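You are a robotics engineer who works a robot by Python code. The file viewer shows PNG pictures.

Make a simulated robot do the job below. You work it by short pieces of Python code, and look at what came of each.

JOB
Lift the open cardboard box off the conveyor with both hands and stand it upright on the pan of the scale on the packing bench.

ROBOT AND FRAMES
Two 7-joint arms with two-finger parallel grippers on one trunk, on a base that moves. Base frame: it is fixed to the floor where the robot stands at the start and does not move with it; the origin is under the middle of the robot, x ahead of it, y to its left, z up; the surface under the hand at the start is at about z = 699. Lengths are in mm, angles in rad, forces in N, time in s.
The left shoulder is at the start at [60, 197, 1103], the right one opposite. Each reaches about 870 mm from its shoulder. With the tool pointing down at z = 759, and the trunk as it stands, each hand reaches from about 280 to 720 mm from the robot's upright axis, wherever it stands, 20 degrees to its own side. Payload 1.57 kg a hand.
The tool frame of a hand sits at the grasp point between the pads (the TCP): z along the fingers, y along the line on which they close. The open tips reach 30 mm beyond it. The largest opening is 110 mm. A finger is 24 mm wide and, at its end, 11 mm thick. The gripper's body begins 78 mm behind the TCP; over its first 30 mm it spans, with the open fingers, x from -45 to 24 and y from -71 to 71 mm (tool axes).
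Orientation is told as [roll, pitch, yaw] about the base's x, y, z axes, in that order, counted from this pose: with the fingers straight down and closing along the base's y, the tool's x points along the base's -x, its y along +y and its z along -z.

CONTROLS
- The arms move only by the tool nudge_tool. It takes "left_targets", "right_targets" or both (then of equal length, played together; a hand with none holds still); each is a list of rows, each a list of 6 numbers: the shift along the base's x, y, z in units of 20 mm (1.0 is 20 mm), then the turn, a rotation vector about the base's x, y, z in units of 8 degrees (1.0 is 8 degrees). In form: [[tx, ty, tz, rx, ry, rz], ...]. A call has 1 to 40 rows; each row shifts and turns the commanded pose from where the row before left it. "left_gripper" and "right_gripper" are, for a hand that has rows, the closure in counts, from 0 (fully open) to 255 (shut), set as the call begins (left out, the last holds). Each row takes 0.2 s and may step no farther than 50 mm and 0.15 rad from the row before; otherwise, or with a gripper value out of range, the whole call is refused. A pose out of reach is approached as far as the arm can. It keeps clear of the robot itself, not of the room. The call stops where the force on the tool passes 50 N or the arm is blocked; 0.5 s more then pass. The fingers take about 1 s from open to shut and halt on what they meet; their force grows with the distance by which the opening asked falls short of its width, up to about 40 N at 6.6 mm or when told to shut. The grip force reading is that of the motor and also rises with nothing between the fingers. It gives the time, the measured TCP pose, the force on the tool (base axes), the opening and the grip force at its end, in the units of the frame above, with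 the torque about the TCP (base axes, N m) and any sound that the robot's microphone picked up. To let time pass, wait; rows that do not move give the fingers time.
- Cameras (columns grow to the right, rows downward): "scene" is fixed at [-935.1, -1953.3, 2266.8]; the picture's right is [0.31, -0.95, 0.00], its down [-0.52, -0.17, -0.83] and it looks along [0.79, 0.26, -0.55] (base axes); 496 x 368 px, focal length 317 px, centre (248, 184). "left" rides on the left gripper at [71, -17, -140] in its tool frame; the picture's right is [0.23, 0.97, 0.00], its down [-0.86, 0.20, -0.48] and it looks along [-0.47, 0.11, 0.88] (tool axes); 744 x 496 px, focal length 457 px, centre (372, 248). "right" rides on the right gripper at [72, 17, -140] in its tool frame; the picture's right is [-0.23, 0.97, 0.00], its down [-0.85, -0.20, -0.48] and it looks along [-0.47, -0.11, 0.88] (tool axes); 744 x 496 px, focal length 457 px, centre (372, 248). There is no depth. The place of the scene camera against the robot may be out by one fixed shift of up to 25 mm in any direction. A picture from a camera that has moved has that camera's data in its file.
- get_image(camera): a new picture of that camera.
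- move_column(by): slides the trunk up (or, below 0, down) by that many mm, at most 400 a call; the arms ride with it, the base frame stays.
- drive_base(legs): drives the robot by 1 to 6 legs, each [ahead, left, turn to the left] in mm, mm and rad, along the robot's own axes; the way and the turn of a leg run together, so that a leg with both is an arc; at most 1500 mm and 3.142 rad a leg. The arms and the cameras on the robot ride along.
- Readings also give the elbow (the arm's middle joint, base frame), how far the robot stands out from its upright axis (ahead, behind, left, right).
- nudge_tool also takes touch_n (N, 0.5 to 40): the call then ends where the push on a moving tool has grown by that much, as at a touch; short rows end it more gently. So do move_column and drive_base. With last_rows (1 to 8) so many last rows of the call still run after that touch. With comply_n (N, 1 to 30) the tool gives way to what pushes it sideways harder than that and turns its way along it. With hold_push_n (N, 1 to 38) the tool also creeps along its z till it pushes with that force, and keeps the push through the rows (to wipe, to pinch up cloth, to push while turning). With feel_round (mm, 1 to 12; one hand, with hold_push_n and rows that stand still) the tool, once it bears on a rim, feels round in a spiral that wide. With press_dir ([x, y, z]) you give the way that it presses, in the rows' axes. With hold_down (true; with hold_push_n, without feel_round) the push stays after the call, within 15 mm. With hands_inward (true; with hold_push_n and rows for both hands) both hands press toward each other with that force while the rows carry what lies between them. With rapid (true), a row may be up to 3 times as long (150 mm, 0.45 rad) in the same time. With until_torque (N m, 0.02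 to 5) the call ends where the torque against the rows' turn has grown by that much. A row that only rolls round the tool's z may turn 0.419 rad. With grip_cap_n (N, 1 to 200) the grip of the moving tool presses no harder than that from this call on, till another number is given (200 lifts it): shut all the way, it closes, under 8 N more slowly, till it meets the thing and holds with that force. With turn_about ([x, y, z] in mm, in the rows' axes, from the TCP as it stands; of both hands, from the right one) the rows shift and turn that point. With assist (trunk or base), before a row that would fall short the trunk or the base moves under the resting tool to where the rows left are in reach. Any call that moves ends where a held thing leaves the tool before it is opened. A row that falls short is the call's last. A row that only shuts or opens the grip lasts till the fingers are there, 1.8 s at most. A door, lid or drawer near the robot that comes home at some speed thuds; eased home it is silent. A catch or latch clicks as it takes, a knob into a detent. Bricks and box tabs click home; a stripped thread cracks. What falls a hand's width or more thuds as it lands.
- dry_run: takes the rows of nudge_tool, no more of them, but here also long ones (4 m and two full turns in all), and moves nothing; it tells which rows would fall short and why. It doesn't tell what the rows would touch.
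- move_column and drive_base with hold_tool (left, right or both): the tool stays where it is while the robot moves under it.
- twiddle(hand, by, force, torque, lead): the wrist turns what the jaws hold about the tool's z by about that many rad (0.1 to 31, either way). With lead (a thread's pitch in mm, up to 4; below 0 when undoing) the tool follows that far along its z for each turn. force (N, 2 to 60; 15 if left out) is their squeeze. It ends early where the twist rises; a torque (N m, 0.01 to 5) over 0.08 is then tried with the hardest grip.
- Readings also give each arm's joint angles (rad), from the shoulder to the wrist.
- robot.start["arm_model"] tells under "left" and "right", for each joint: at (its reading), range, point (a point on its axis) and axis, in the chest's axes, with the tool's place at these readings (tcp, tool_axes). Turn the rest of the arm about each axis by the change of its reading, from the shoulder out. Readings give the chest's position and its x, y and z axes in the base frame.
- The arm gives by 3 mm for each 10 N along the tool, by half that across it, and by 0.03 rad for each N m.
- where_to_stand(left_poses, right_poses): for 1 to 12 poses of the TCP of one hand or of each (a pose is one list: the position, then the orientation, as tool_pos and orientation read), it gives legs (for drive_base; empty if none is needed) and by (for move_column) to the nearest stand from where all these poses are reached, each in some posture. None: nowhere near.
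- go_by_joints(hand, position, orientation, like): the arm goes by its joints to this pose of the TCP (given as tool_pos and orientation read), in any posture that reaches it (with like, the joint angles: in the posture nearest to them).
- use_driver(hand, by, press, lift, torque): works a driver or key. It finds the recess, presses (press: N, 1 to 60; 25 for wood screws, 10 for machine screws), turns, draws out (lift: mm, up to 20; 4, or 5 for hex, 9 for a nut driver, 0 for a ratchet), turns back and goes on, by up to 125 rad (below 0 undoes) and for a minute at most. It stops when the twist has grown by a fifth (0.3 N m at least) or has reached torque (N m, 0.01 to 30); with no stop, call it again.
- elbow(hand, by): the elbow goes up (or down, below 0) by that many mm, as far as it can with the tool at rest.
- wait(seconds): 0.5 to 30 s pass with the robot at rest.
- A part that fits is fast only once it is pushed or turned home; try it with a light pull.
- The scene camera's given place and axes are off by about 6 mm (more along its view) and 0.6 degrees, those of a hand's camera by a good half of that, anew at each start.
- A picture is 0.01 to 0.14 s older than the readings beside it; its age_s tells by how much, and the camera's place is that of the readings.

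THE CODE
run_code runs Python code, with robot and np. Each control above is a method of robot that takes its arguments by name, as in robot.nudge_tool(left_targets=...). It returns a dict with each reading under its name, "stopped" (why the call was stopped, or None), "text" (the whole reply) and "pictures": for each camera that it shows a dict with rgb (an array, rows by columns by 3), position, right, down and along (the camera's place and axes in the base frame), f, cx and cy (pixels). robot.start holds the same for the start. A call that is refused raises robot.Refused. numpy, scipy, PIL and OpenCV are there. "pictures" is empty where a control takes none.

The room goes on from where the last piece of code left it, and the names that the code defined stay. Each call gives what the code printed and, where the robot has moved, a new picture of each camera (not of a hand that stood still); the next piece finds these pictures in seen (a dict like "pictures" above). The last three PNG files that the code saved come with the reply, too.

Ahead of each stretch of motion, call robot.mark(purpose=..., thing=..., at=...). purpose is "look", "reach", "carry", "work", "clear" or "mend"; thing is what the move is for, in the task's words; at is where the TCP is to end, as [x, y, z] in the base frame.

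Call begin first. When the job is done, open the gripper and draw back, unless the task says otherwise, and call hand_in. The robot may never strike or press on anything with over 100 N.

Request:
begin()

```text
The code runs in /workdir/runs/start0.
t: 0.0
left_tool_pos: [443.4, 74.1, 913.0]
left_orientation: [0.001, 0.0, -0.001]
left_force: [0.2, -0.2, 0.1]
left_ft_torque: [-0.03, -0.01, -0.02]
left_grip_width: 109.9
left_grasp_force: 0.0
left_joint angles: [-0.342, 0.456, -0.04, 1.958, 0.026, 0.726, 0.286]
left_elbow: [218.4, 139.1, 1366.3]
right_tool_pos: [390.9, -224.8, 966.6]
right_orientation: [0.0, 0.001, 0.0]
right_force: [-0.4, 0.5, -0.4]
right_ft_torque: [0.0, 0.02, 0.0]
right_grip_width: 109.8
right_grasp_force: 0.1
right_joint angles: [-0.026, 0.162, -0.113, 2.19, 0.026, 0.789, -0.103]
right_elbow: [147.6, -199.3, 1405.6]
trunk travel left (down, up): [-598.0, 392.0]
robot x, y, heading: [-0.7, -2.6, 0.004]
stands out: [496.0, 289.0, 282.0, 295.0]
chest position: [2.3, -1.0, 1100.4]
chest axes: [[1.0, 0.0, -0.0019], [0.0, 1.0, 0.0005], [0.0019, -0.0005, 1.0]]
at 0 s; pictures: scene, right, left
```

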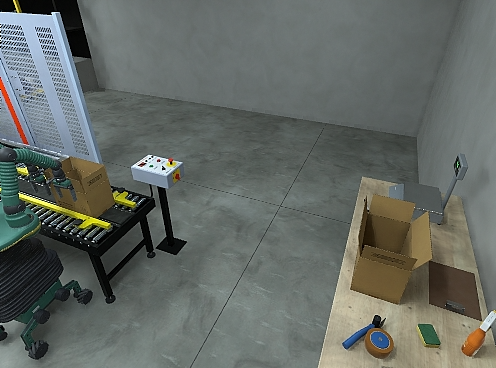

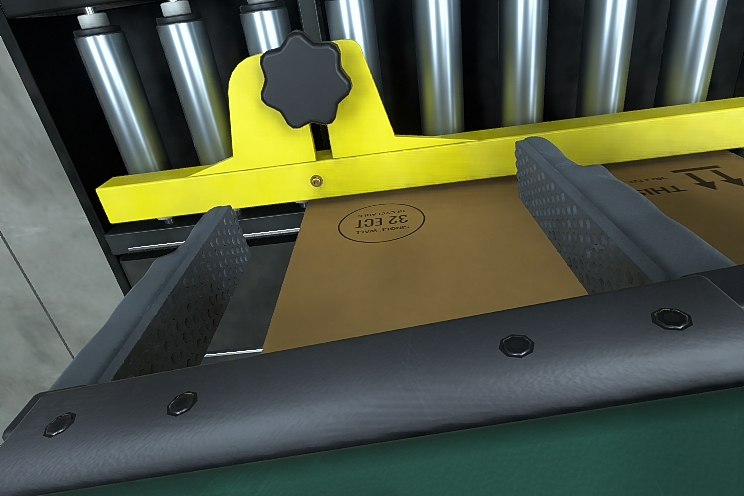

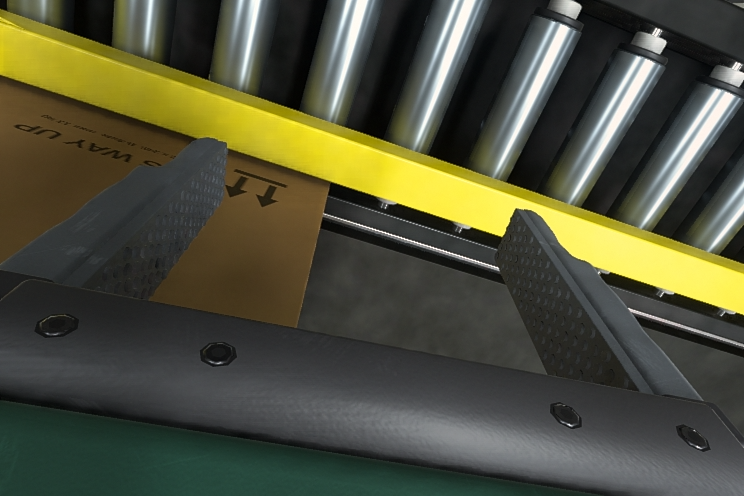

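```python
from PIL import Image
import json
S=robot.start
print(S.keys())
for k,p in S['pictures'].items():
    print(k,{a:b for a,b in p.items() if a!='rgb'})
print(S['arm_model'])
sc=S['pictures']['scene']
im=Image.fromarray(sc['rgb'])
im.crop((0,110,200,310)).resize((1200,1200),Image.LANCZOS).save('a.png')
im.crop((316,130,496,368)).resize((1080,1428),Image.LANCZOS).save('b.png')
```

```text
dict_keys(['stopped', 'text', 't', 'left_tool_pos', 'left_orientation', 'left_force', 'left_ft_torque', 'left_grip_width', 'left_grasp_force', 'left_joint angles', 'left_elbow', 'right_tool_pos', 'right_orientation', 'right_force', 'right_ft_torque', 'right_grip_width', 'right_grasp_force', 'right_joint angles', 'right_elbow', 'trunk travel left (down, up)', 'robot x, y, heading', 'stands out', 'chest position', 'chest axes', 'pictures', 'arm_model'])
scene {'position': array([ -935.1, -1953.3,  2266.8]), 'right': array([ 0.31  , -0.9507,  0.    ]), 'down': array([-0.5242, -0.171 , -0.8342]), 'along': array([ 0.7931,  0.2586, -0.5514]), 'f': 316.6, 'cx': 248.0, 'cy': 184.0, 'age_s': 0.104}
right {'position': array([ 319.8, -207.2, 1104.2]), 'right': array([ 2.264e-01,  9.740e-01, -7.000e-04]), 'down': array([ 0.8562, -0.1986,  0.4769]), 'along': array([ 0.4644, -0.1085, -0.879 ]), 'f': 457.1, 'cx': 372.0, 'cy': 248.0, 'age_s': 0.049}
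left {'position': array([ 372.3,   59.2, 1054.9]), 'right': array([-0.2271,  0.9738,  0.    ]), 'down': array([0.8551, 0.1994, 0.4785]), 'along': array([ 0.466 ,  0.1087, -0.8781]), 'f': 457.1, 'cx': 372.0, 'cy': 248.0, 'age_s': 0.027}
{'left': {'at': [-0.34174, 0.45588, -0.04049, 1.95896, 0.02653, 0.72641, 0.28554], 'range': [[-2.25147, 2.25147], [-0.31416, 2.70526], [-2.56563, 2.56563], [0.03491, 2.56563], [-2.86234, 2.86234], [-2.00713, 2.00713], [-3.00197, 3.00197]], 'point': [[58.1, 197.7, -99.0], [57.9, 197.8, 1.0], [96.4, 184.1, 84.7], [216.7, 142.8, 264.6], [305.1, 115.8, 214.4], [439.6, 76.4, 57.6], [439.9, 76.3, -12.4]], 'axis': [[-0.0019, 0.0005, 1.0], [0.3352, 0.9422, 0.0001], [-0.413, 0.1471, -0.8988], [0.3006, 0.9536, 0.0179], [-0.6395, 0.1876, 0.7456], [0.2817, 0.9595, 0.0003], [-0.003, 0.0006, 1.0]], 'slides': [False, False, False, False, False, False, False], 'tcp': [440.4, 76.2, -185.4], 'tool_axes': [[-1.0, 0.0, -0.003], [0.0, 1.0, -0.0006], [0.003, -0.0006, -1.0]]}, 'right': {'at': [-0.02635, 0.16301, -0.11292, 2.19021, 0.02601, 0.78871, -0.10315], 'range': [[-2.25147, 2.25147], [-0.31416, 2.70526], [-2.56563, 2.56563], [0.03491, 2.56563], [-2.86234, 2.86234], [-2.00713, 2.00713], [-3.00197, 3.00197]], 'point': [[58.1, -196.7, -98.8], [57.9, -196.6, 1.2], [72.8, -196.2, 93.2], [142.6, -198.2, 302.1], [237.6, -207.1, 257.8], [386.4, -222.6, 109.9], [386.6, -222.6, 39.9]], 'axis': [[0.0019, -0.0005, -1.0], [-0.0264, 0.9997, -0.0006], [0.1604, 0.0048, 0.987], [0.0849, 0.9962, -0.0187], [0.7075, -0.0734, -0.7029], [0.103, 0.9947, -0.0002], [0.0027, -0.0005, -1.0]], 'slides': [False, False, False, False, False, False, False], 'tcp': [387.1, -222.7, -133.1], 'tool_axes': [[-1.0, 0.0001, -0.0027], [0.0001, 1.0, -0.0005], [0.0027, -0.0005, -1.0]]}}
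at 0 s; pictures: a.png, b.png
```

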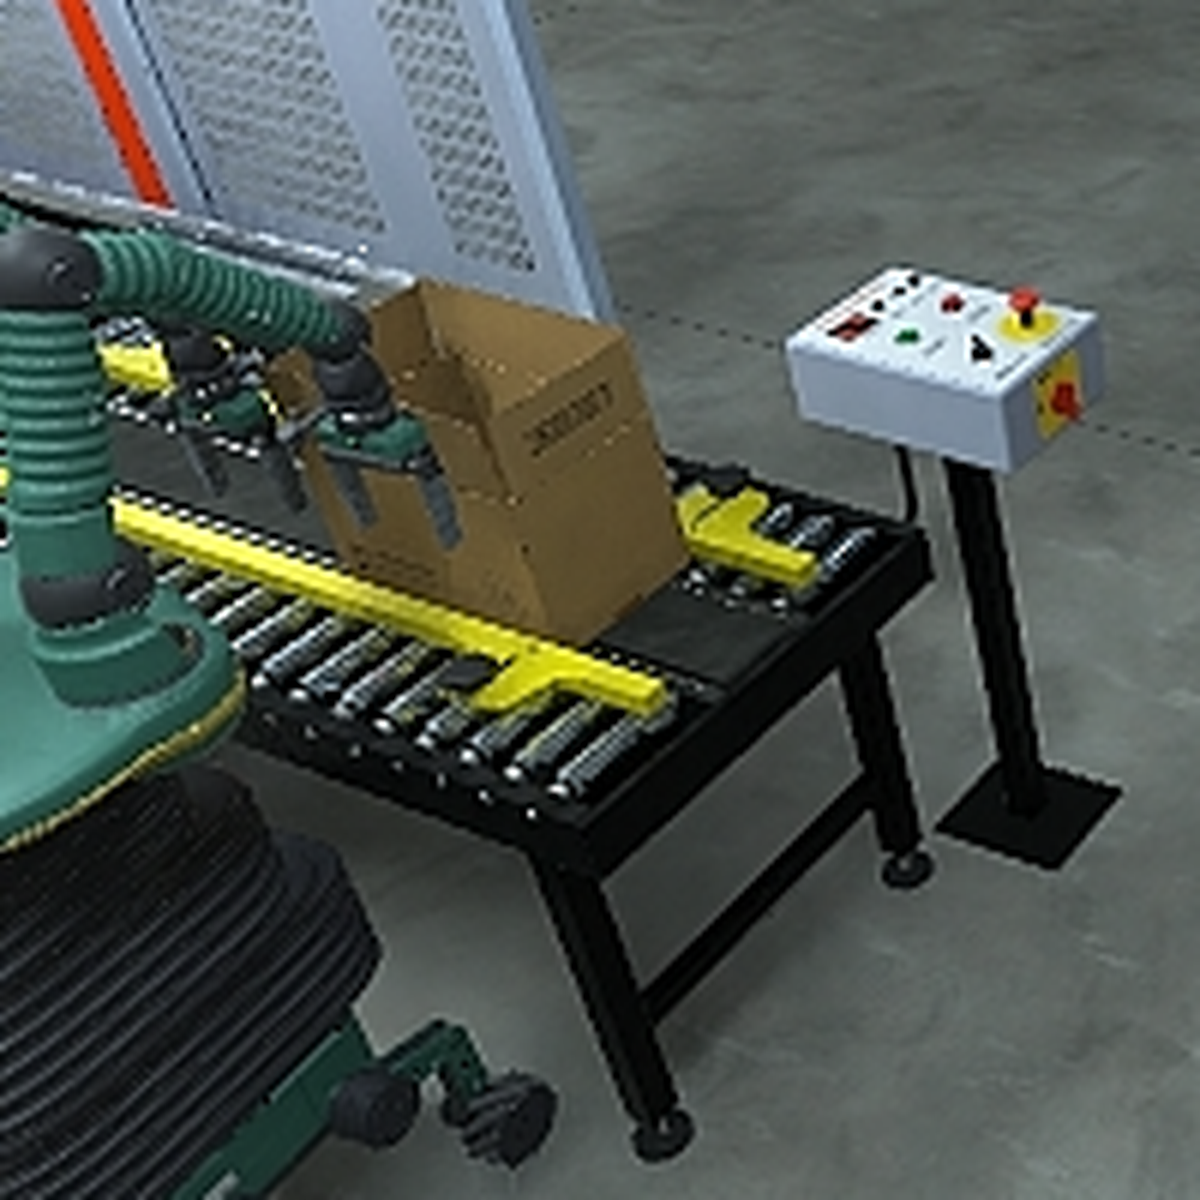

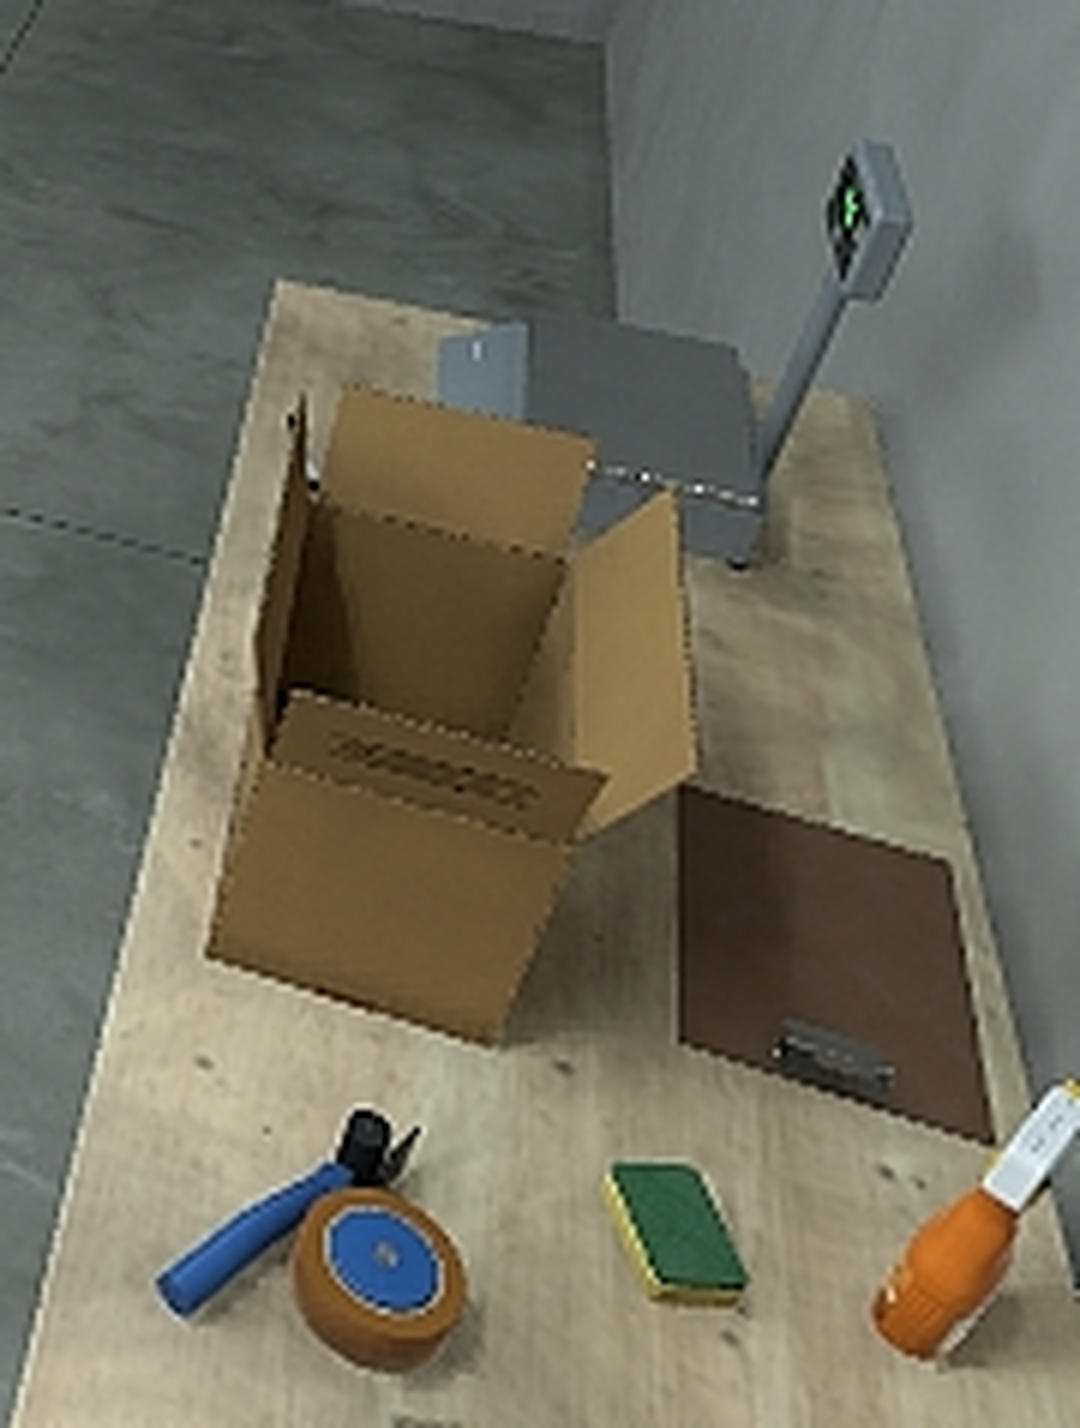

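```python
def ray(p,u,v):
    d=np.array(p['along'])+np.array(p['right'])*(u-p['cx'])/p['f']+np.array(p['down'])*(v-p['cy'])/p['f']
    return np.array(p['position'],float),d/np.linalg.norm(d)
def hit(p,u,v,val,ax=2):
    o,d=ray(p,u,v); return o+d*(val-o[ax])/d[ax]
def proj(p,X):
    d=np.array(X,float)-p['position']; z=d@p['along']
    return np.array([p['cx']+p['f']*(d@p['right'])/z,p['cy']+p['f']*(d@p['down'])/z])
def tri(obs):
    A=np.zeros((3,3));b=np.zeros(3)
    for p,u,v in obs:
        o,d=ray(p,u,v);M=np.eye(3)-np.outer(d,d);A+=M;b+=M@o
    X=np.linalg.solve(A,b)
    return X,[np.round(proj(p,X)-[u,v],1) for p,u,v in obs]
np.set_printoptions(precision=1,suppress=True)
r=robot.get_image(camera='scene'); print(r.keys(), r['text'])
ims=[robot.get_image(camera='scene')['pictures']['scene']['rgb'].astype(float) for i in range(6)]
av=np.mean(ims,0); print(np.std(ims,0).mean())
im=Image.fromarray(av.astype(np.uint8))
im.crop((30,145,130,235)).resize((1200,1080),Image.BICUBIC).save('a.png')
im.crop((370,145,480,235)).resize((1320,1080),Image.BICUBIC).save('b.png')
L=S['pictures']['left'];R=S['pictures']['right']
for n,(u,v) in dict(br_front=(575,650),br_back=(692,565),rim_fr=(525,500)).items():
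    print(n,hit(sc,u/6,110+v/6,700))
```

```text
dict_keys(['stopped', 'text', 'taken', 'pictures']) taken
0.658036036965701
br_front [ 498.4 -251.9  700. ]
br_back [ 697.2 -278.8  700. ]
rim_fr [752.7  47.4 700. ]
at 0 s; pictures: a.png, b.png
```

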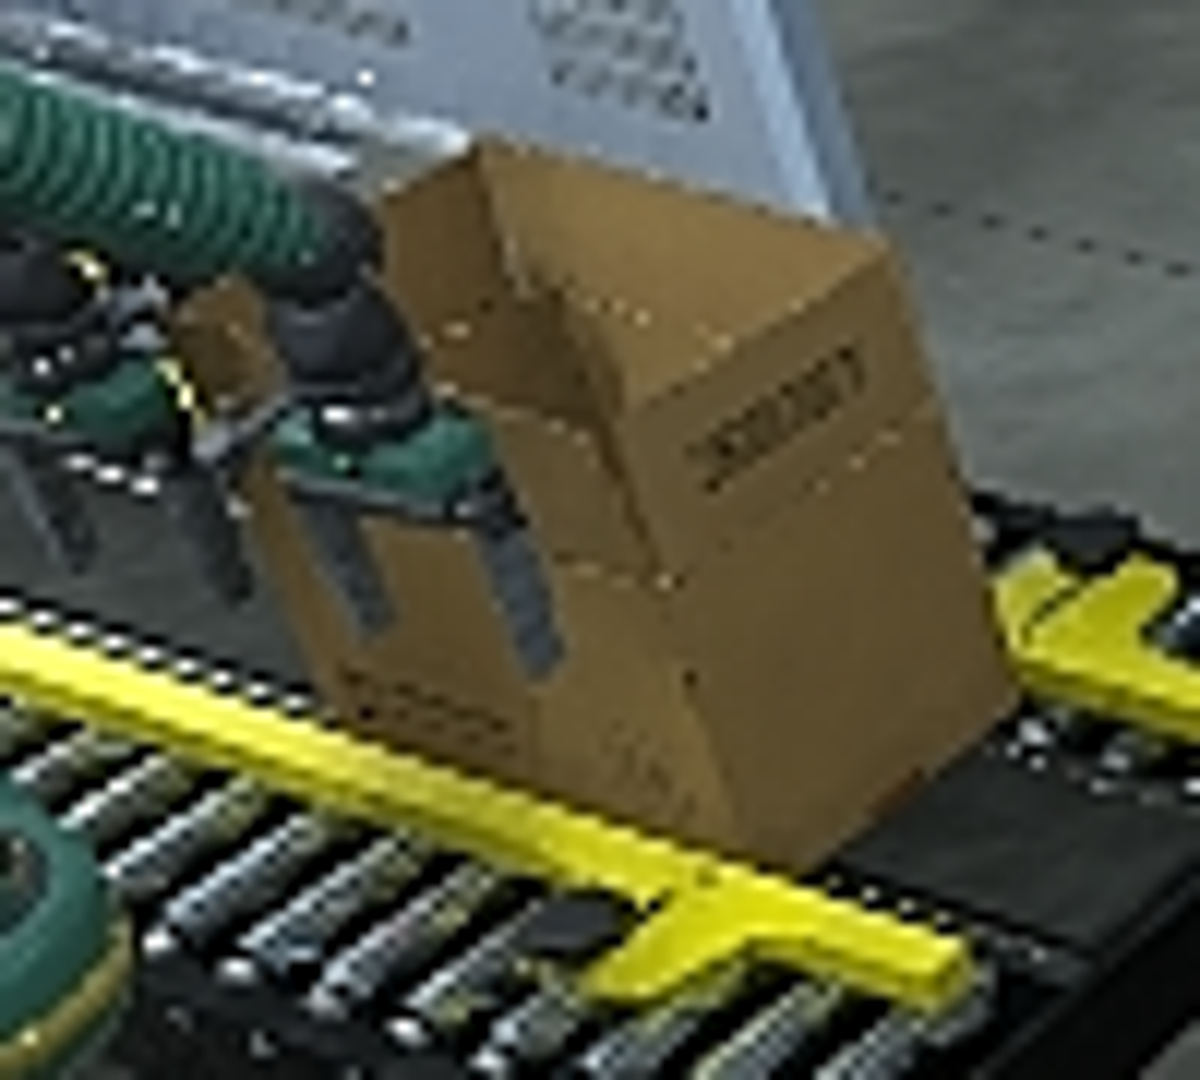

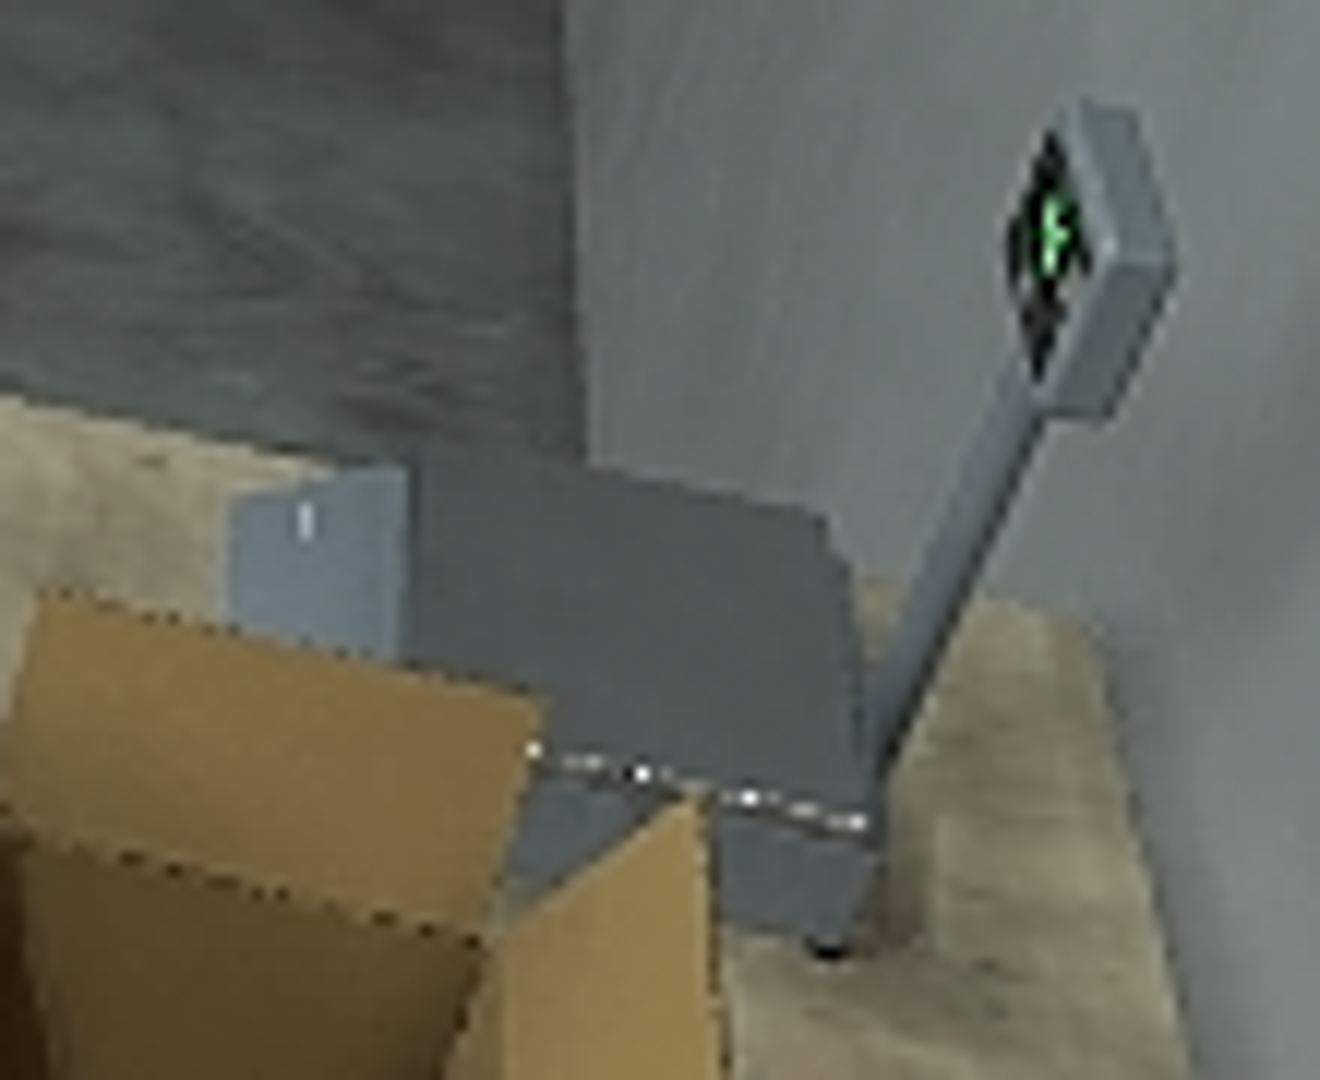

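```python
def A(x,y): return (30+x/12,145+y/12)
def toA(uv): return (np.array(uv)-[30,145])*12
for P in ([390.9,-224.8+60,936.6],[390.9,-224.8-60,936.6],[443.4,74.1+60,883],[443.4,74.1-60,883]):
    print(toA(proj(sc,P)))
for (u,v) in [(307,201),(263,350)]:
    print('R',[hit(R,u,v,x,0) for x in (480,490,500,510)])
for (u,v) in [(329,183),(298,327)]:
    print('L',[hit(L,u,v,x,0) for x in (480,490,500,510)])
print('rb',hit(sc,*A(1020,700),700),'on bottom edge',hit(sc,*A(820,865),700))
for n,(x,y) in dict(rimrf=(668,583),rimrb=(940,400),toprf=(635,410),toprb=(885,240)).items():
    print(n,[hit(sc,*A(x,y),yy,1) for yy in (-260,-275,-290)])
for n,(x,y) in dict(toplb=(480,140),toplf=(175,310),rimlb=(530,285),lfedge=(330,715)).items():
    print(n,[hit(sc,*A(x,y),yy,1) for yy in (20,40,60)])
Image.fromarray(R['rgb']).resize((1488,992),Image.BICUBIC).save('a.png')
Image.fromarray(L['rgb']).resize((1488,992),Image.BICUBIC).save('b.png')
```

```text
[436.7 651.8]
[601.8 689.5]
[147.  586.6]
[297.9 621.1]
R [array([ 480. , -312.7,  672.3]), array([ 490. , -319.3,  645.3]), array([ 500. , -325.8,  618.4]), array([ 510. , -332.4,  591.4])]
R [array([ 480. , -309.8,  898.5]), array([ 490. , -316.2,  885.6]), array([ 500. , -322.6,  872.8]), array([ 510. , -329. ,  859.9])]
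L [array([480. ,  55.9, 776.3]), array([490. ,  55.6, 750.4]), array([500. ,  55.3, 724.6]), array([510. ,  55. , 698.7])]
L [array([480. ,  56.8, 923.2]), array([490. ,  56.6, 911. ]), array([500. ,  56.4, 898.8]), array([510. ,  56.1, 886.5])]
rb [ 705.9 -268.9  700. ] on bottom edge [ 516.9 -259.9  700. ]
rimrf [array([ 478. , -260. ,  948.9]), array([ 465.5, -275. ,  960.5]), array([ 453. , -290. ,  972.2])]
rimrb [array([ 720.1, -260. ,  933. ]), array([ 705.4, -275. ,  944.8]), array([ 690.8, -290. ,  956.6])]
toprf [array([ 495.4, -260. , 1061.8]), array([ 482.7, -275. , 1072.4]), array([ 470.1, -290. , 1083.1])]
toprb [array([ 713.1, -260. , 1057.6]), array([ 698.5, -275. , 1068.3]), array([ 683.9, -290. , 1079. ])]
toplb [array([ 686.9,   20. , 1095.9]), array([ 703.4,   40. , 1084. ]), array([ 719.8,   60. , 1072.1])]
toplf [array([ 451. ,   20. , 1103.6]), array([ 465.1,   40. , 1091.8]), array([ 479.1,   60. , 1080. ])]
rimlb [array([686.3,  20. , 988. ]), array([702.7,  40. , 975. ]), array([719.1,  60. , 962. ])]
lfedge [array([443.4,  20. , 808.5]), array([457.4,  40. , 793.7]), array([471.3,  60. , 779. ])]
at 0 s; pictures: a.png, b.png
```

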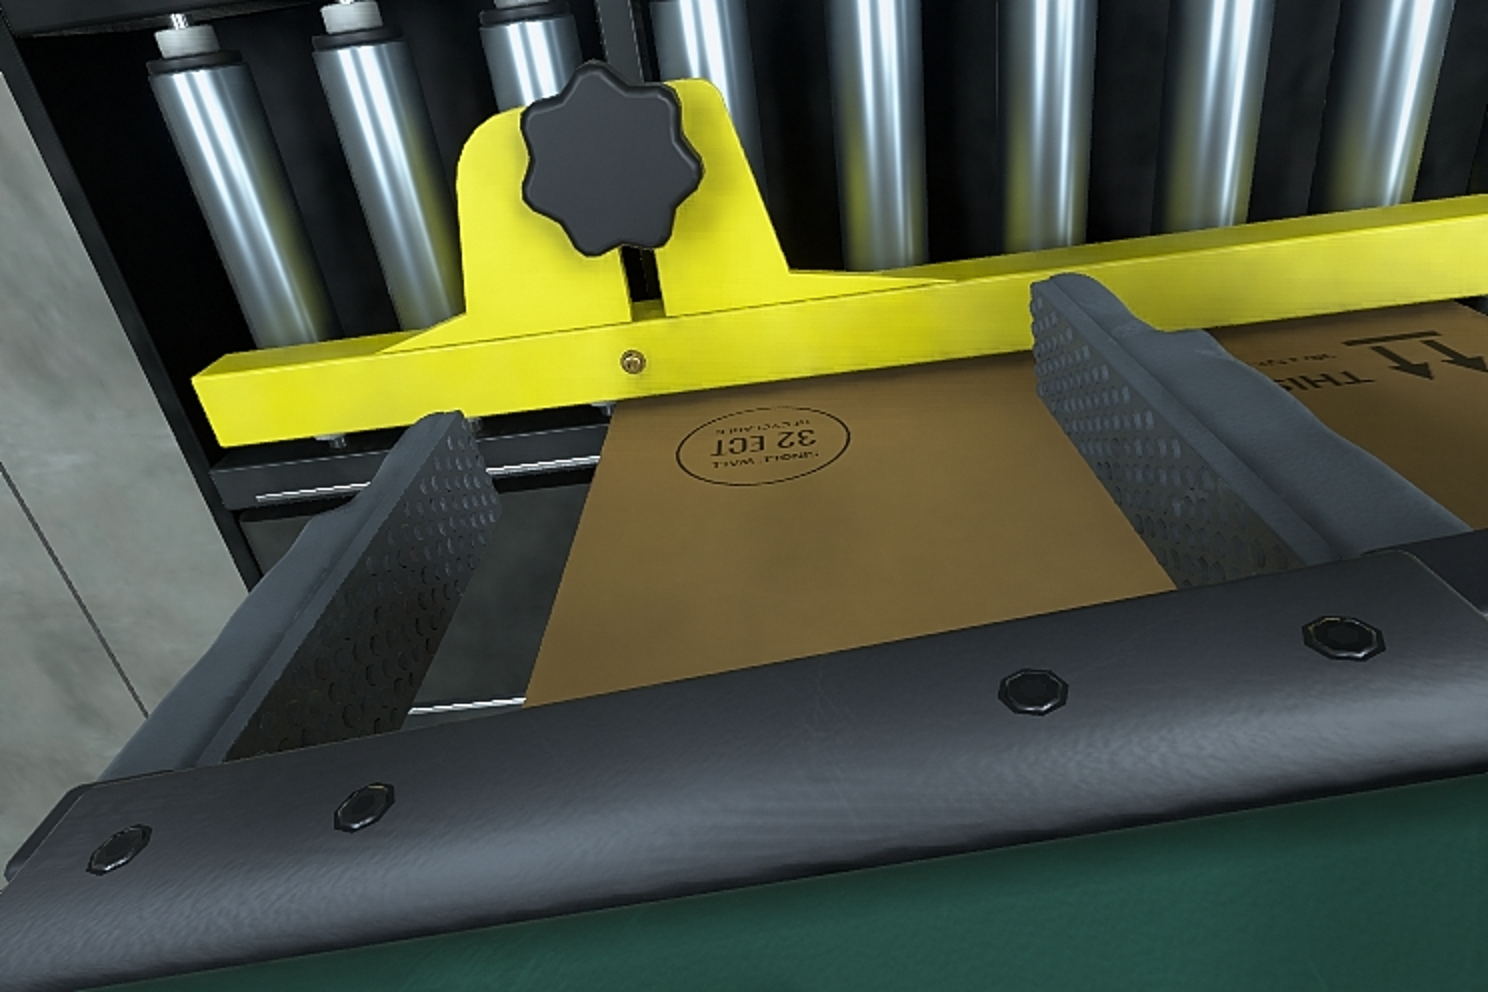

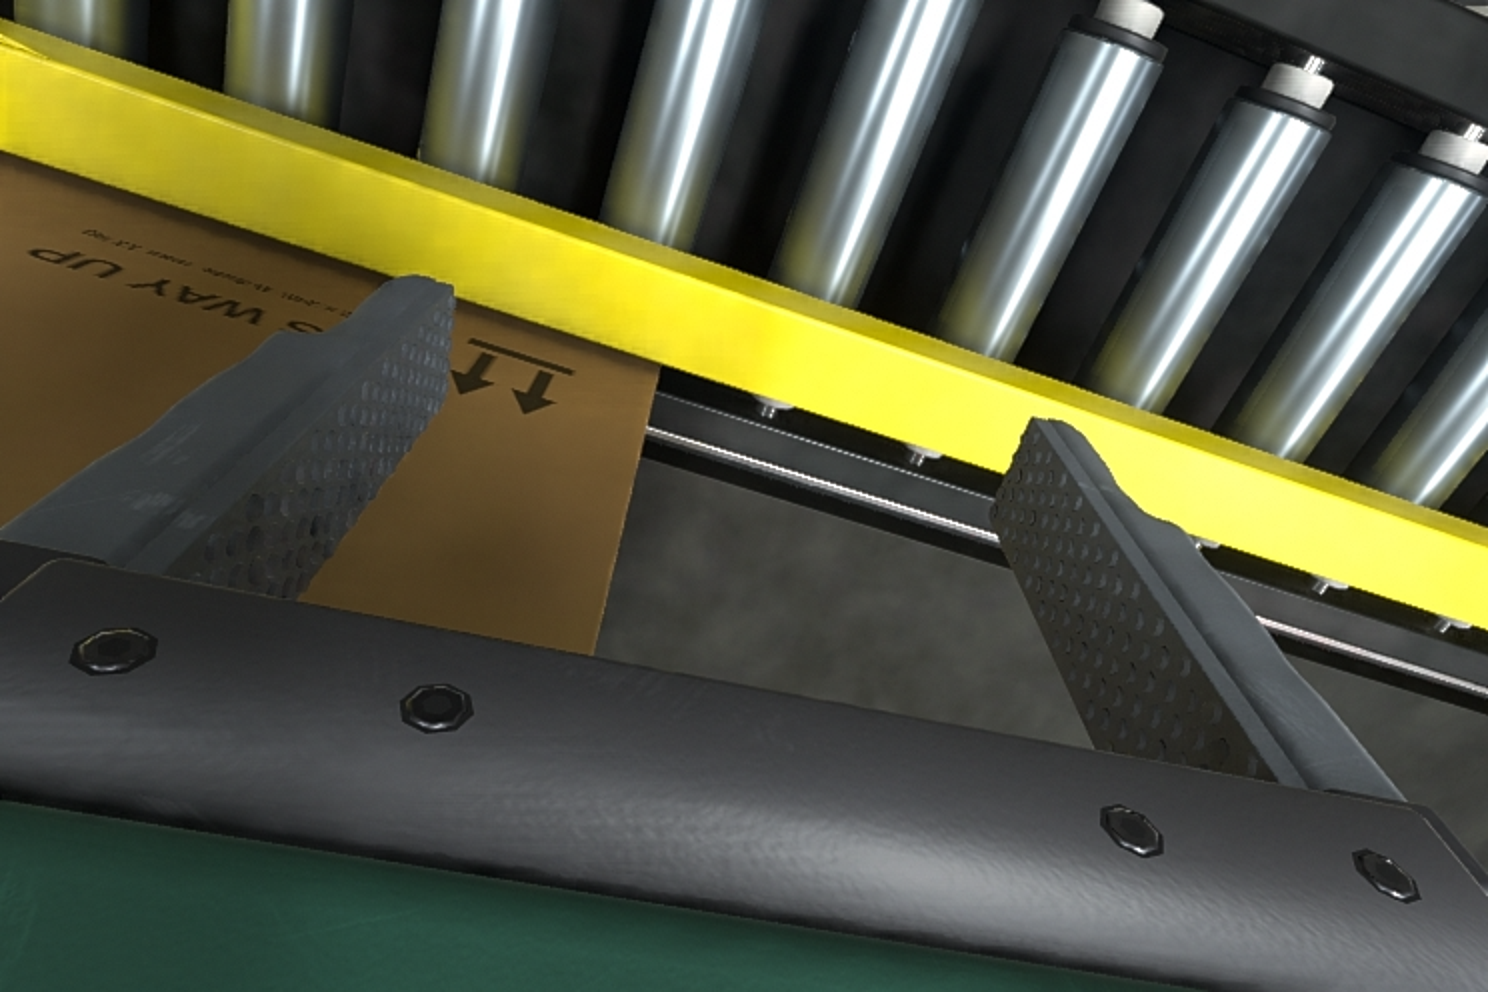

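```python
for a,b in [((1345,342),(470,342)),((1440,334),(573,372)),((1428,380),(463,394))]:
    print(tri([(R,a[0]/2,a[1]/2),(L,b[0]/2,b[1]/2)]))
# rail top inner edge
for z in (725,735,745):
    print(z,'R',hit(R,222/2,446/2,z),hit(R,1458/2,298/2,z),'L',hit(L,0,152/2,z),hit(L,1488/2,628/2,z),'screw',hit(R,632/2,361/2,z))
def A2(x,y): return A(x+60,y+14)
print('screw',tri([(R,316,180.5),(sc,*A2(707,876))]))
print('rb',hit(sc,*A2(1020,700),700),'on bottom edge',hit(sc,*A2(820,865),700))
for n,(x,y) in dict(rimrf=(668,583),rimrb=(940,400),toprf=(635,410),toprb=(885,240)).items():
    print(n,[hit(sc,*A2(x,y),yy,1) for yy in (-295,-305,-315)])
for n,(x,y) in dict(toplb=(480,140),toplf=(175,310),rimlb=(530,285),lfedge=(330,715)).items():
    print(n,[hit(sc,*A2(x,y),yy,1) for yy in (45,55,65)])
```

```text
(array([488.6,  -6.3, 763.6]), [array([0.1, 2.7]), array([ 0.9, -3. ])])
(array([491.9,  28.4, 764.6]), [array([0. , 1.5]), array([ 0.5, -1.6])])
(array([490.9,   1.4, 800.8]), [array([0.1, 2. ]), array([ 0.7, -2.3])])
725 R [ 440.6 -481.2  725. ] [495.7  61.  725. ] L [ 474.9 -177.4  725. ] [537.3 438.4 725. ] screw [ 443.7 -286.5  725. ]
735 R [ 437.5 -474.   735. ] [491.  54. 735.] L [ 471.8 -170.2  735. ] [532.3 426.9 735. ] screw [ 440.4 -284.4  735. ]
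745 R [ 434.3 -466.8  745. ] [486.4  46.9 745. ] L [ 468.7 -163.   745. ] [527.3 415.4 745. ] screw [ 437.2 -282.3  745. ]
screw (array([ 444.8, -286.3,  737.9]), [array([-1. ,  6.4]), array([-0.6,  0.5])])
rb [ 705.2 -318.   700. ] on bottom edge [ 517.2 -306.2  700. ]
rimrf [array([ 485.4, -295. ,  941.2]), array([ 476.8, -305. ,  949.2]), array([ 468.3, -315. ,  957.2])]
rimrb [array([ 731.4, -295. ,  922.2]), array([ 721.3, -305. ,  930.3]), array([ 711.3, -315. ,  938.4])]
toprf [array([ 502. , -295. , 1054.9]), array([ 493.4, -305. , 1062.2]), array([ 484.7, -315. , 1069.5])]
toprb [array([ 723. , -295. , 1048.1]), array([ 713. , -305. , 1055.5]), array([ 703. , -315. , 1062.8])]
toplb [array([ 747.4,   45. , 1049.9]), array([ 755.8,   55. , 1043.8]), array([ 764.3,   65. , 1037.7])]
toplf [array([ 501. ,   45. , 1060.3]), array([ 508.2,   55. , 1054.3]), array([ 515.4,   65. , 1048.2])]
rimlb [array([747.7,  45. , 937.6]), array([756.1,  55. , 931. ]), array([764.5,  65. , 924.3])]
lfedge [array([495.4,  45. , 753.7]), array([502.5,  55. , 746.1]), array([509.7,  65. , 738.5])]
at 0 s; pictures: none, as the robot has not moved
```

```python
import cv2
def B(x,y): return (370+x/12,145+y/12)
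def C(x,y): return (316+x/6,130+y/6)
print('wall',hit(sc,*C(605,45),0),hit(sc,*C(617,320),0))
for z in (750,800,850,900):
    print('--',z)
    print('bench',hit(sc,*C(278,281),z),hit(sc,*C(868,400),z),hit(sc,*C(12,1428),z),hit(sc,*C(1080,1290),z))
    print('clip',hit(sc,*C(680,783),z),hit(sc,*C(950,862),z),hit(sc,*C(995,1143),z),hit(sc,*C(679,1040),z))
    print('box2',hit(sc,*C(206,957),z),hit(sc,*C(497,1048),z))
    print('foot',hit(sc,*B(828,955),z))
    print('pan',[hit(sc,*B(*p),z+100) for p in [(412,440),(825,515),(880,828),(400,725)]])
print('conv front',hit(R,90,10,690),hit(sc,560/6,110+815/6,700),hit(sc,590/6,110+825/6,700),hit(sc,925/6,110+528/6,700))
print('conv foot',hit(sc,662/6,110+1140/6,0),hit(sc,907/6,110+872/6,0),'panel foot',hit(sc,1025/6,110+812/6,0))
# rectify front face
yaw=-0.101; ex=np.array([np.cos(yaw),np.sin(yaw),0]); ey=np.array([-np.sin(yaw),np.cos(yaw),0])
o=np.array([490.5,8,0])
ss=np.arange(60,-320,-0.25); zz=np.arange(860,720,-0.25)
G=o+ss[None,:,None]*ey+zz[:,None,None]*np.array([0,0,1.])
out=[]
for nm,p in (('left',L),('right',R)):
    rgb=np.mean([robot.get_image(camera=nm)['pictures'][nm]['rgb'].astype(float) for i in range(4)],0).astype(np.uint8)
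    d=G-p['position'];z=d@p['along']
    u=(p['cx']+p['f']*(d@p['right'])/z-.5).astype(np.float32);v=(p['cy']+p['f']*(d@p['down'])/z-.5).astype(np.float32)
    out.append(np.clip(cv2.remap(rgb,u,v,cv2.INTER_CUBIC)*1.8,0,255).astype(np.uint8))
Image.fromarray(np.vstack(out)).save('a.png')
```

```text
wall [ 4537.4 -3133.3     0. ] [ 3030.1 -3000.9     0. ]
-- 750
bench [ 1676.6 -2183.6   750. ] [ 1607.8 -2956.7   750. ] [ -119.8 -2027.9   750. ] [  261.  -2844.2   750. ]
clip [  765.1 -2612.5   750. ] [  733.  -2857.4   750. ] [  390.2 -2814.5   750. ] [  418.9 -2566.2   750. ]
box2 [  379.1 -2146.6   750. ] [  357.8 -2406.1   750. ]
foot [ 1168.3 -2729.4   750. ]
pan [array([ 1533.5, -2497.9,   850. ]), array([ 1520. , -2751.1,   850. ]), array([ 1165.4, -2726.7,   850. ]), array([ 1185.4, -2464.7,   850. ])]
-- 800
bench [ 1590.5 -2176.    800. ] [ 1524.  -2923.6   800. ] [ -146.7 -2025.5   800. ] [  221.6 -2814.9   800. ]
clip [  709.  -2590.8   800. ] [  678.1 -2827.6   800. ] [  346.5 -2786.1   800. ] [  374.3 -2546.    800. ]
box2 [  335.8 -2140.2   800. ] [  315.2 -2391.1   800. ]
foot [ 1098.9 -2703.8   800. ]
pan [array([ 1446.4, -2478.7,   900. ]), array([ 1433.4, -2723. ,   900. ]), array([ 1091.3, -2699.4,   900. ]), array([ 1110.6, -2446.7,   900. ])]
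-- 850
bench [ 1504.4 -2168.4   850. ] [ 1440.1 -2890.6   850. ] [ -173.5 -2023.    850. ] [  182.2 -2785.5   850. ]
clip [  653. -2569.   850.] [  623.1 -2797.8   850. ] [  302.9 -2757.7   850. ] [  329.6 -2525.8   850. ]
box2 [  292.5 -2133.8   850. ] [  272.5 -2376.2   850. ]
foot [ 1029.6 -2678.3   850. ]
pan [array([ 1359.3, -2459.5,   950. ]), array([ 1346.7, -2694.8,   950. ]), array([ 1017.2, -2672.1,   950. ]), array([ 1035.7, -2428.6,   950. ])]
-- 900
bench [ 1418.3 -2160.8   900. ] [ 1356.3 -2857.5   900. ] [ -200.4 -2020.5   900. ] [  142.7 -2756.1   900. ]
clip [  596.9 -2547.3   900. ] [  568.1 -2768.    900. ] [  259.2 -2729.4   900. ] [  285.  -2505.6   900. ]
box2 [  249.2 -2127.4   900. ] [  229.9 -2361.3   900. ]
foot [  960.3 -2652.7   900. ]
pan [array([ 1272.2, -2440.2,  1000. ]), array([ 1260.1, -2666.6,  1000. ]), array([  943. , -2644.8,  1000. ]), array([  960.9, -2410.6,  1000. ])]
conv front [ 275.3 -429.9  690. ] [ 247.8 -440.6  700. ] [ 245.2 -484.6  700. ] [ 870.7 -534.3  700. ]
conv foot [ 298.1 -341.7    0. ] [ 843.7 -387.1    0. ] panel foot [1023.3 -499.8    0. ]
at 0 s; pictures: a.png
```

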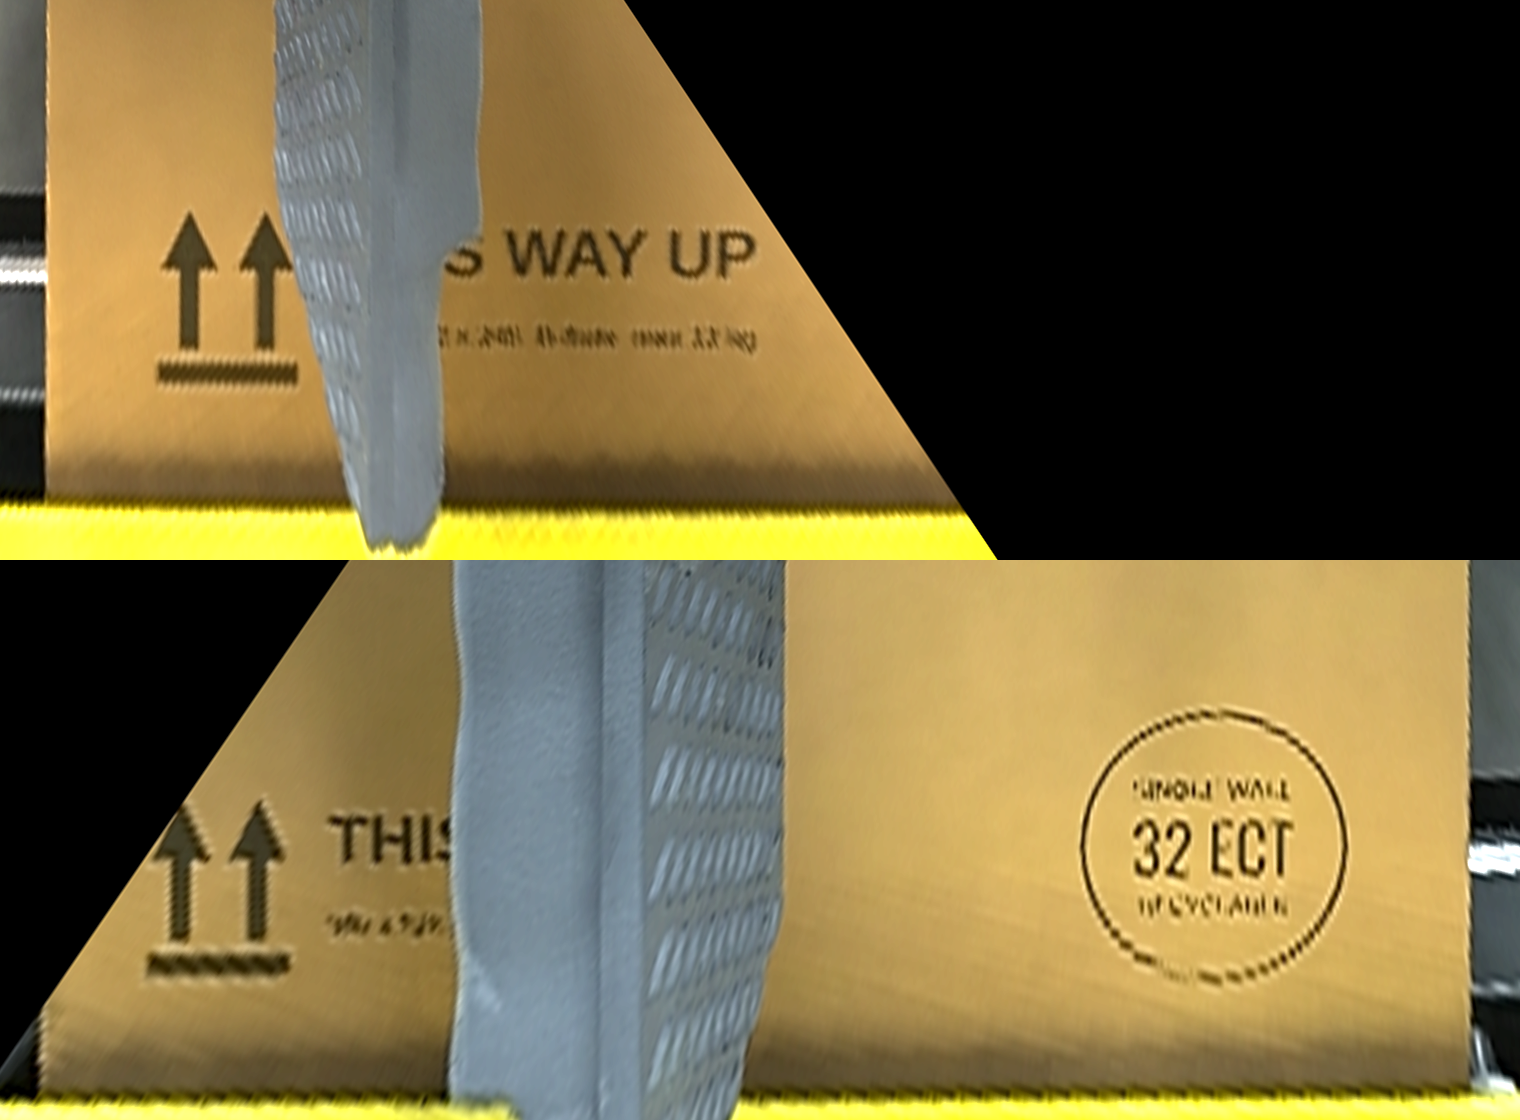

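```python
from scipy.spatial.transform import Rotation as Ro, Slerp
R0=np.diag([-1.,1,-1])
def Rof(o): return Ro.from_euler('xyz',o).as_matrix()@R0
def ori(Rm): return Ro.from_matrix(Rm@R0.T).as_euler('xyz')
ez=np.array([0,0,1.])
print('caster',hit(sc,85,298.5,40),'chest front',hit(sc,245/6,110+690/6,900),'bellows',hit(sc,378/6,110+950/6,350))
print('box2 far flap',hit(sc,*C(320,503),1146),hit(sc,*C(567,562),1146),hit(sc,*C(345,385),1250),hit(sc,*C(597,440),1250),hit(sc,*C(675,488),1240))
bc=o+ey*(-129.5)+ex*115; print('box centre',bc)
def handR(side,al=np.radians(43),th=np.radians(48)):
    n=-side*ey; w=np.sin(th)*ex-np.cos(th)*ez
    z=np.sin(al)*n+np.cos(al)*w; x=np.cos(al)*n-np.sin(al)*w
    return np.column_stack([x,np.cross(z,x),z])
def tcp_for(side,gap,zc=870):
    Rm=handR(side); return bc+side*ey*(178+gap)+ez*zc-Rm@np.array([12,0,30.])
def rows_from(P,Rs):
    return [list((P[i+1]-P[i])/20)+list(Ro.from_matrix(Rs[i+1]@Rs[i].T).as_rotvec()/np.radians(8)) for i in range(len(P)-1)]
import itertools
def boxpts(xr,yr,zr): return np.array(list(itertools.product(np.linspace(*xr,4),np.linspace(*yr,6),np.linspace(*zr,5))))
HP=np.vstack([boxpts((-12,12),(55,68),(-78,30)),boxpts((-12,12),(-68,-55),(-78,30)),boxpts((-45,24),(-71,71),(-140,-78)),boxpts((-45,45),(-45,45),(-280,-140)),boxpts((50,95),(-42,42),(-165,-128))])
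def clear(P,Rm):
    W=P+HP@Rm.T-bc; q=np.abs(np.c_[W@ex,W@ey,W[:,2]-882])-[116,178,182]
    return (np.linalg.norm(np.maximum(q,0),axis=1)+np.minimum(q.max(1),0)).min()
plan={}
N=16
for nm,side in (('left',1),('right',-1)):
    p0=np.array(S[nm+'_tool_pos']);r0=Rof(S[nm+'_orientation']);p3=tcp_for(side,25);r3=handR(side)
    if side==1: p1=p0+ey*90-ex*15; p2=p3+ey*55-ex*60
    else: p1=p0-ey*150; p2=p3-ey*70-ex*110
    t=np.linspace(0,1,N+1); s=0.5*t+0.5*(3*t**2-2*t**3)
    P=[(1-a)**3*p0+3*a*(1-a)**2*p1+3*a*a*(1-a)*p2+a**3*p3 for a in s]
    Rs=Slerp([0,1],Ro.from_matrix([r0,r3]))(s).as_matrix()
    plan[nm]=rows_from(P,Rs)
    print(nm,p3,np.round(ori(r3),3).tolist(),[round(clear(a,b)) for a,b in zip(P,Rs)])
ext=lambda side:[list(-side*ey*25/20)+[0,0,0],[0,0,5,0,0,0],list(ex*120/20)+[0,0,0],[0,0,-3,0,0,0],list(side*ey*50/20)+[0,0,0]]
d=robot.dry_run(left_targets=plan['left']+ext(1),right_targets=plan['right']+ext(-1)); print(d['text'])
```

```text
caster [ 223.6 -162.1   40. ] chest front [ 147.6 -173.8  900. ] bellows [235.2 -49.  350. ]
box2 far flap [  599.3 -2170.1  1146. ] [  579.8 -2381.8  1146. ] [  646.1 -2170.9  1250. ] [  626.5 -2383.5  1250. ] [  587.7 -2444.4  1240. ]
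box centre [ 591.9 -132.4    0. ]
left [605.1  99.6 879.2] [-0.988, 0.474, 0.864] [1, 0, -2, 0, 14, 4, 8, 13, 20, 26, 29, 31, 32, 31, 29, 27, 25]
right [ 558.3 -362.5  879.2] [0.988, 0.474, -1.066] [23, 27, 29, 22, 14, 4, 17, 2, 6, 18, 26, 31, 33, 33, 31, 28, 25]
every row is in reach
at 0 s; pictures: scene
```

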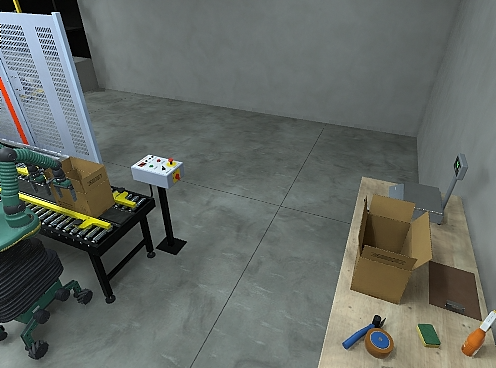

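```python
N=18
for nm,side in (('left',1),('right',-1)):
    p0=np.array(S[nm+'_tool_pos']);r0=Rof(S[nm+'_orientation']);p3=tcp_for(side,25);r3=handR(side)
    if side==1: p1=p0+ey*85-ex*65; p2=p3+ey*70-ex*90
    else: p1=p0-ey*170-ex*30; p2=p3-ey*80-ex*135
    def path(N):
        t=np.linspace(0,1,N+1); s=0.5*t+0.5*(3*t**2-2*t**3)
        P=[(1-a)**3*p0+3*a*(1-a)**2*p1+3*a*a*(1-a)*p2+a**3*p3 for a in s]
        return P,Slerp([0,1],Ro.from_matrix([r0,r3]))(s).as_matrix()
    plan[nm]=rows_from(*path(N))
    print(nm,[round(clear(a,b)) for a,b in zip(*path(40))],np.linalg.norm(np.array(plan[nm])[:,:3],axis=1).max()*20)
d=robot.dry_run(left_targets=plan['left']+ext(1),right_targets=plan['right']+ext(-1)); print(d['text'])
```

```text
left [1, 2, 4, 6, 7, 9, 10, 10, 11, 16, 23, 31, 31, 27, 25, 23, 23, 24, 24, 23, 24, 27, 29, 31, 33, 35, 36, 37, 37, 37, 37, 36, 36, 35, 34, 32, 31, 29, 28, 26, 25] 18.772175610498326
right [23, 26, 29, 31, 34, 35, 35, 33, 32, 30, 28, 26, 23, 26, 33, 36, 30, 25, 23, 24, 26, 26, 26, 30, 32, 35, 37, 38, 39, 39, 39, 38, 38, 37, 35, 34, 32, 30, 28, 27, 25] 21.204391341840434
every row is in reach
at 0 s; pictures: scene
```

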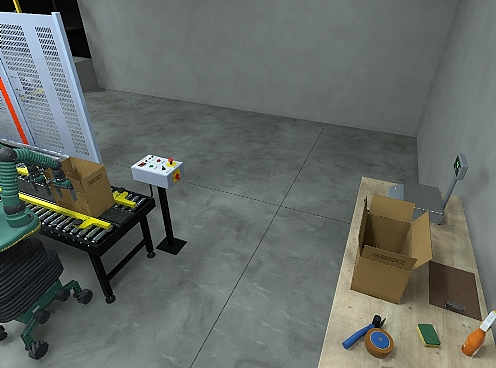

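```python
robot.mark(purpose='reach',thing='open cardboard box on the conveyor',at=[float(v) for v in tcp_for(-1,0)])
r=robot.nudge_tool(left_targets=plan['left'],right_targets=plan['right'],left_gripper=0,right_gripper=0)
print(r['text'])
```

```text
t: 5.0
left_tool_pos: [604.8, 101.9, 879.3]
left_orientation: [-0.986, 0.475, 0.866]
left_force: [0.3, 0.2, 0.0]
left_ft_torque: [0.02, 0.0, -0.01]
left_grip_width: 109.9
left_grasp_force: 0.0
left_joint angles: [0.56, 0.984, 0.469, 1.777, 1.405, 0.642, -0.482]
left_elbow: [301.5, 330.5, 1249.5]
right_tool_pos: [558.1, -360.6, 880.3]
right_orientation: [0.987, 0.475, -1.066]
right_force: [-0.1, 0.0, -0.1]
right_ft_torque: [-0.03, 0.0, 0.0]
right_grip_width: 109.8
right_grasp_force: 0.0
right_joint angles: [0.721, 0.974, -0.017, 1.621, 1.332, 1.129, -0.412]
right_elbow: [265.0, -381.3, 1249.8]
left joints allow a turn about the tool's z of: [4.538, -3.491]
right joints allow a turn about the tool's z of: [3.316, -4.014]
trunk travel left (down, up): [-598.0, 392.0]
robot x, y, heading: [-0.7, -2.6, 0.004]
stands out: [669.0, 289.0, 398.0, 573.0]
chest position: [3.1, -1.9, 1102.1]
chest axes: [[1.0, 0.0, -0.0026], [0.0, 1.0, 0.0007], [0.0026, -0.0007, 1.0]]
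at 5 s; pictures: scene, right, left
```

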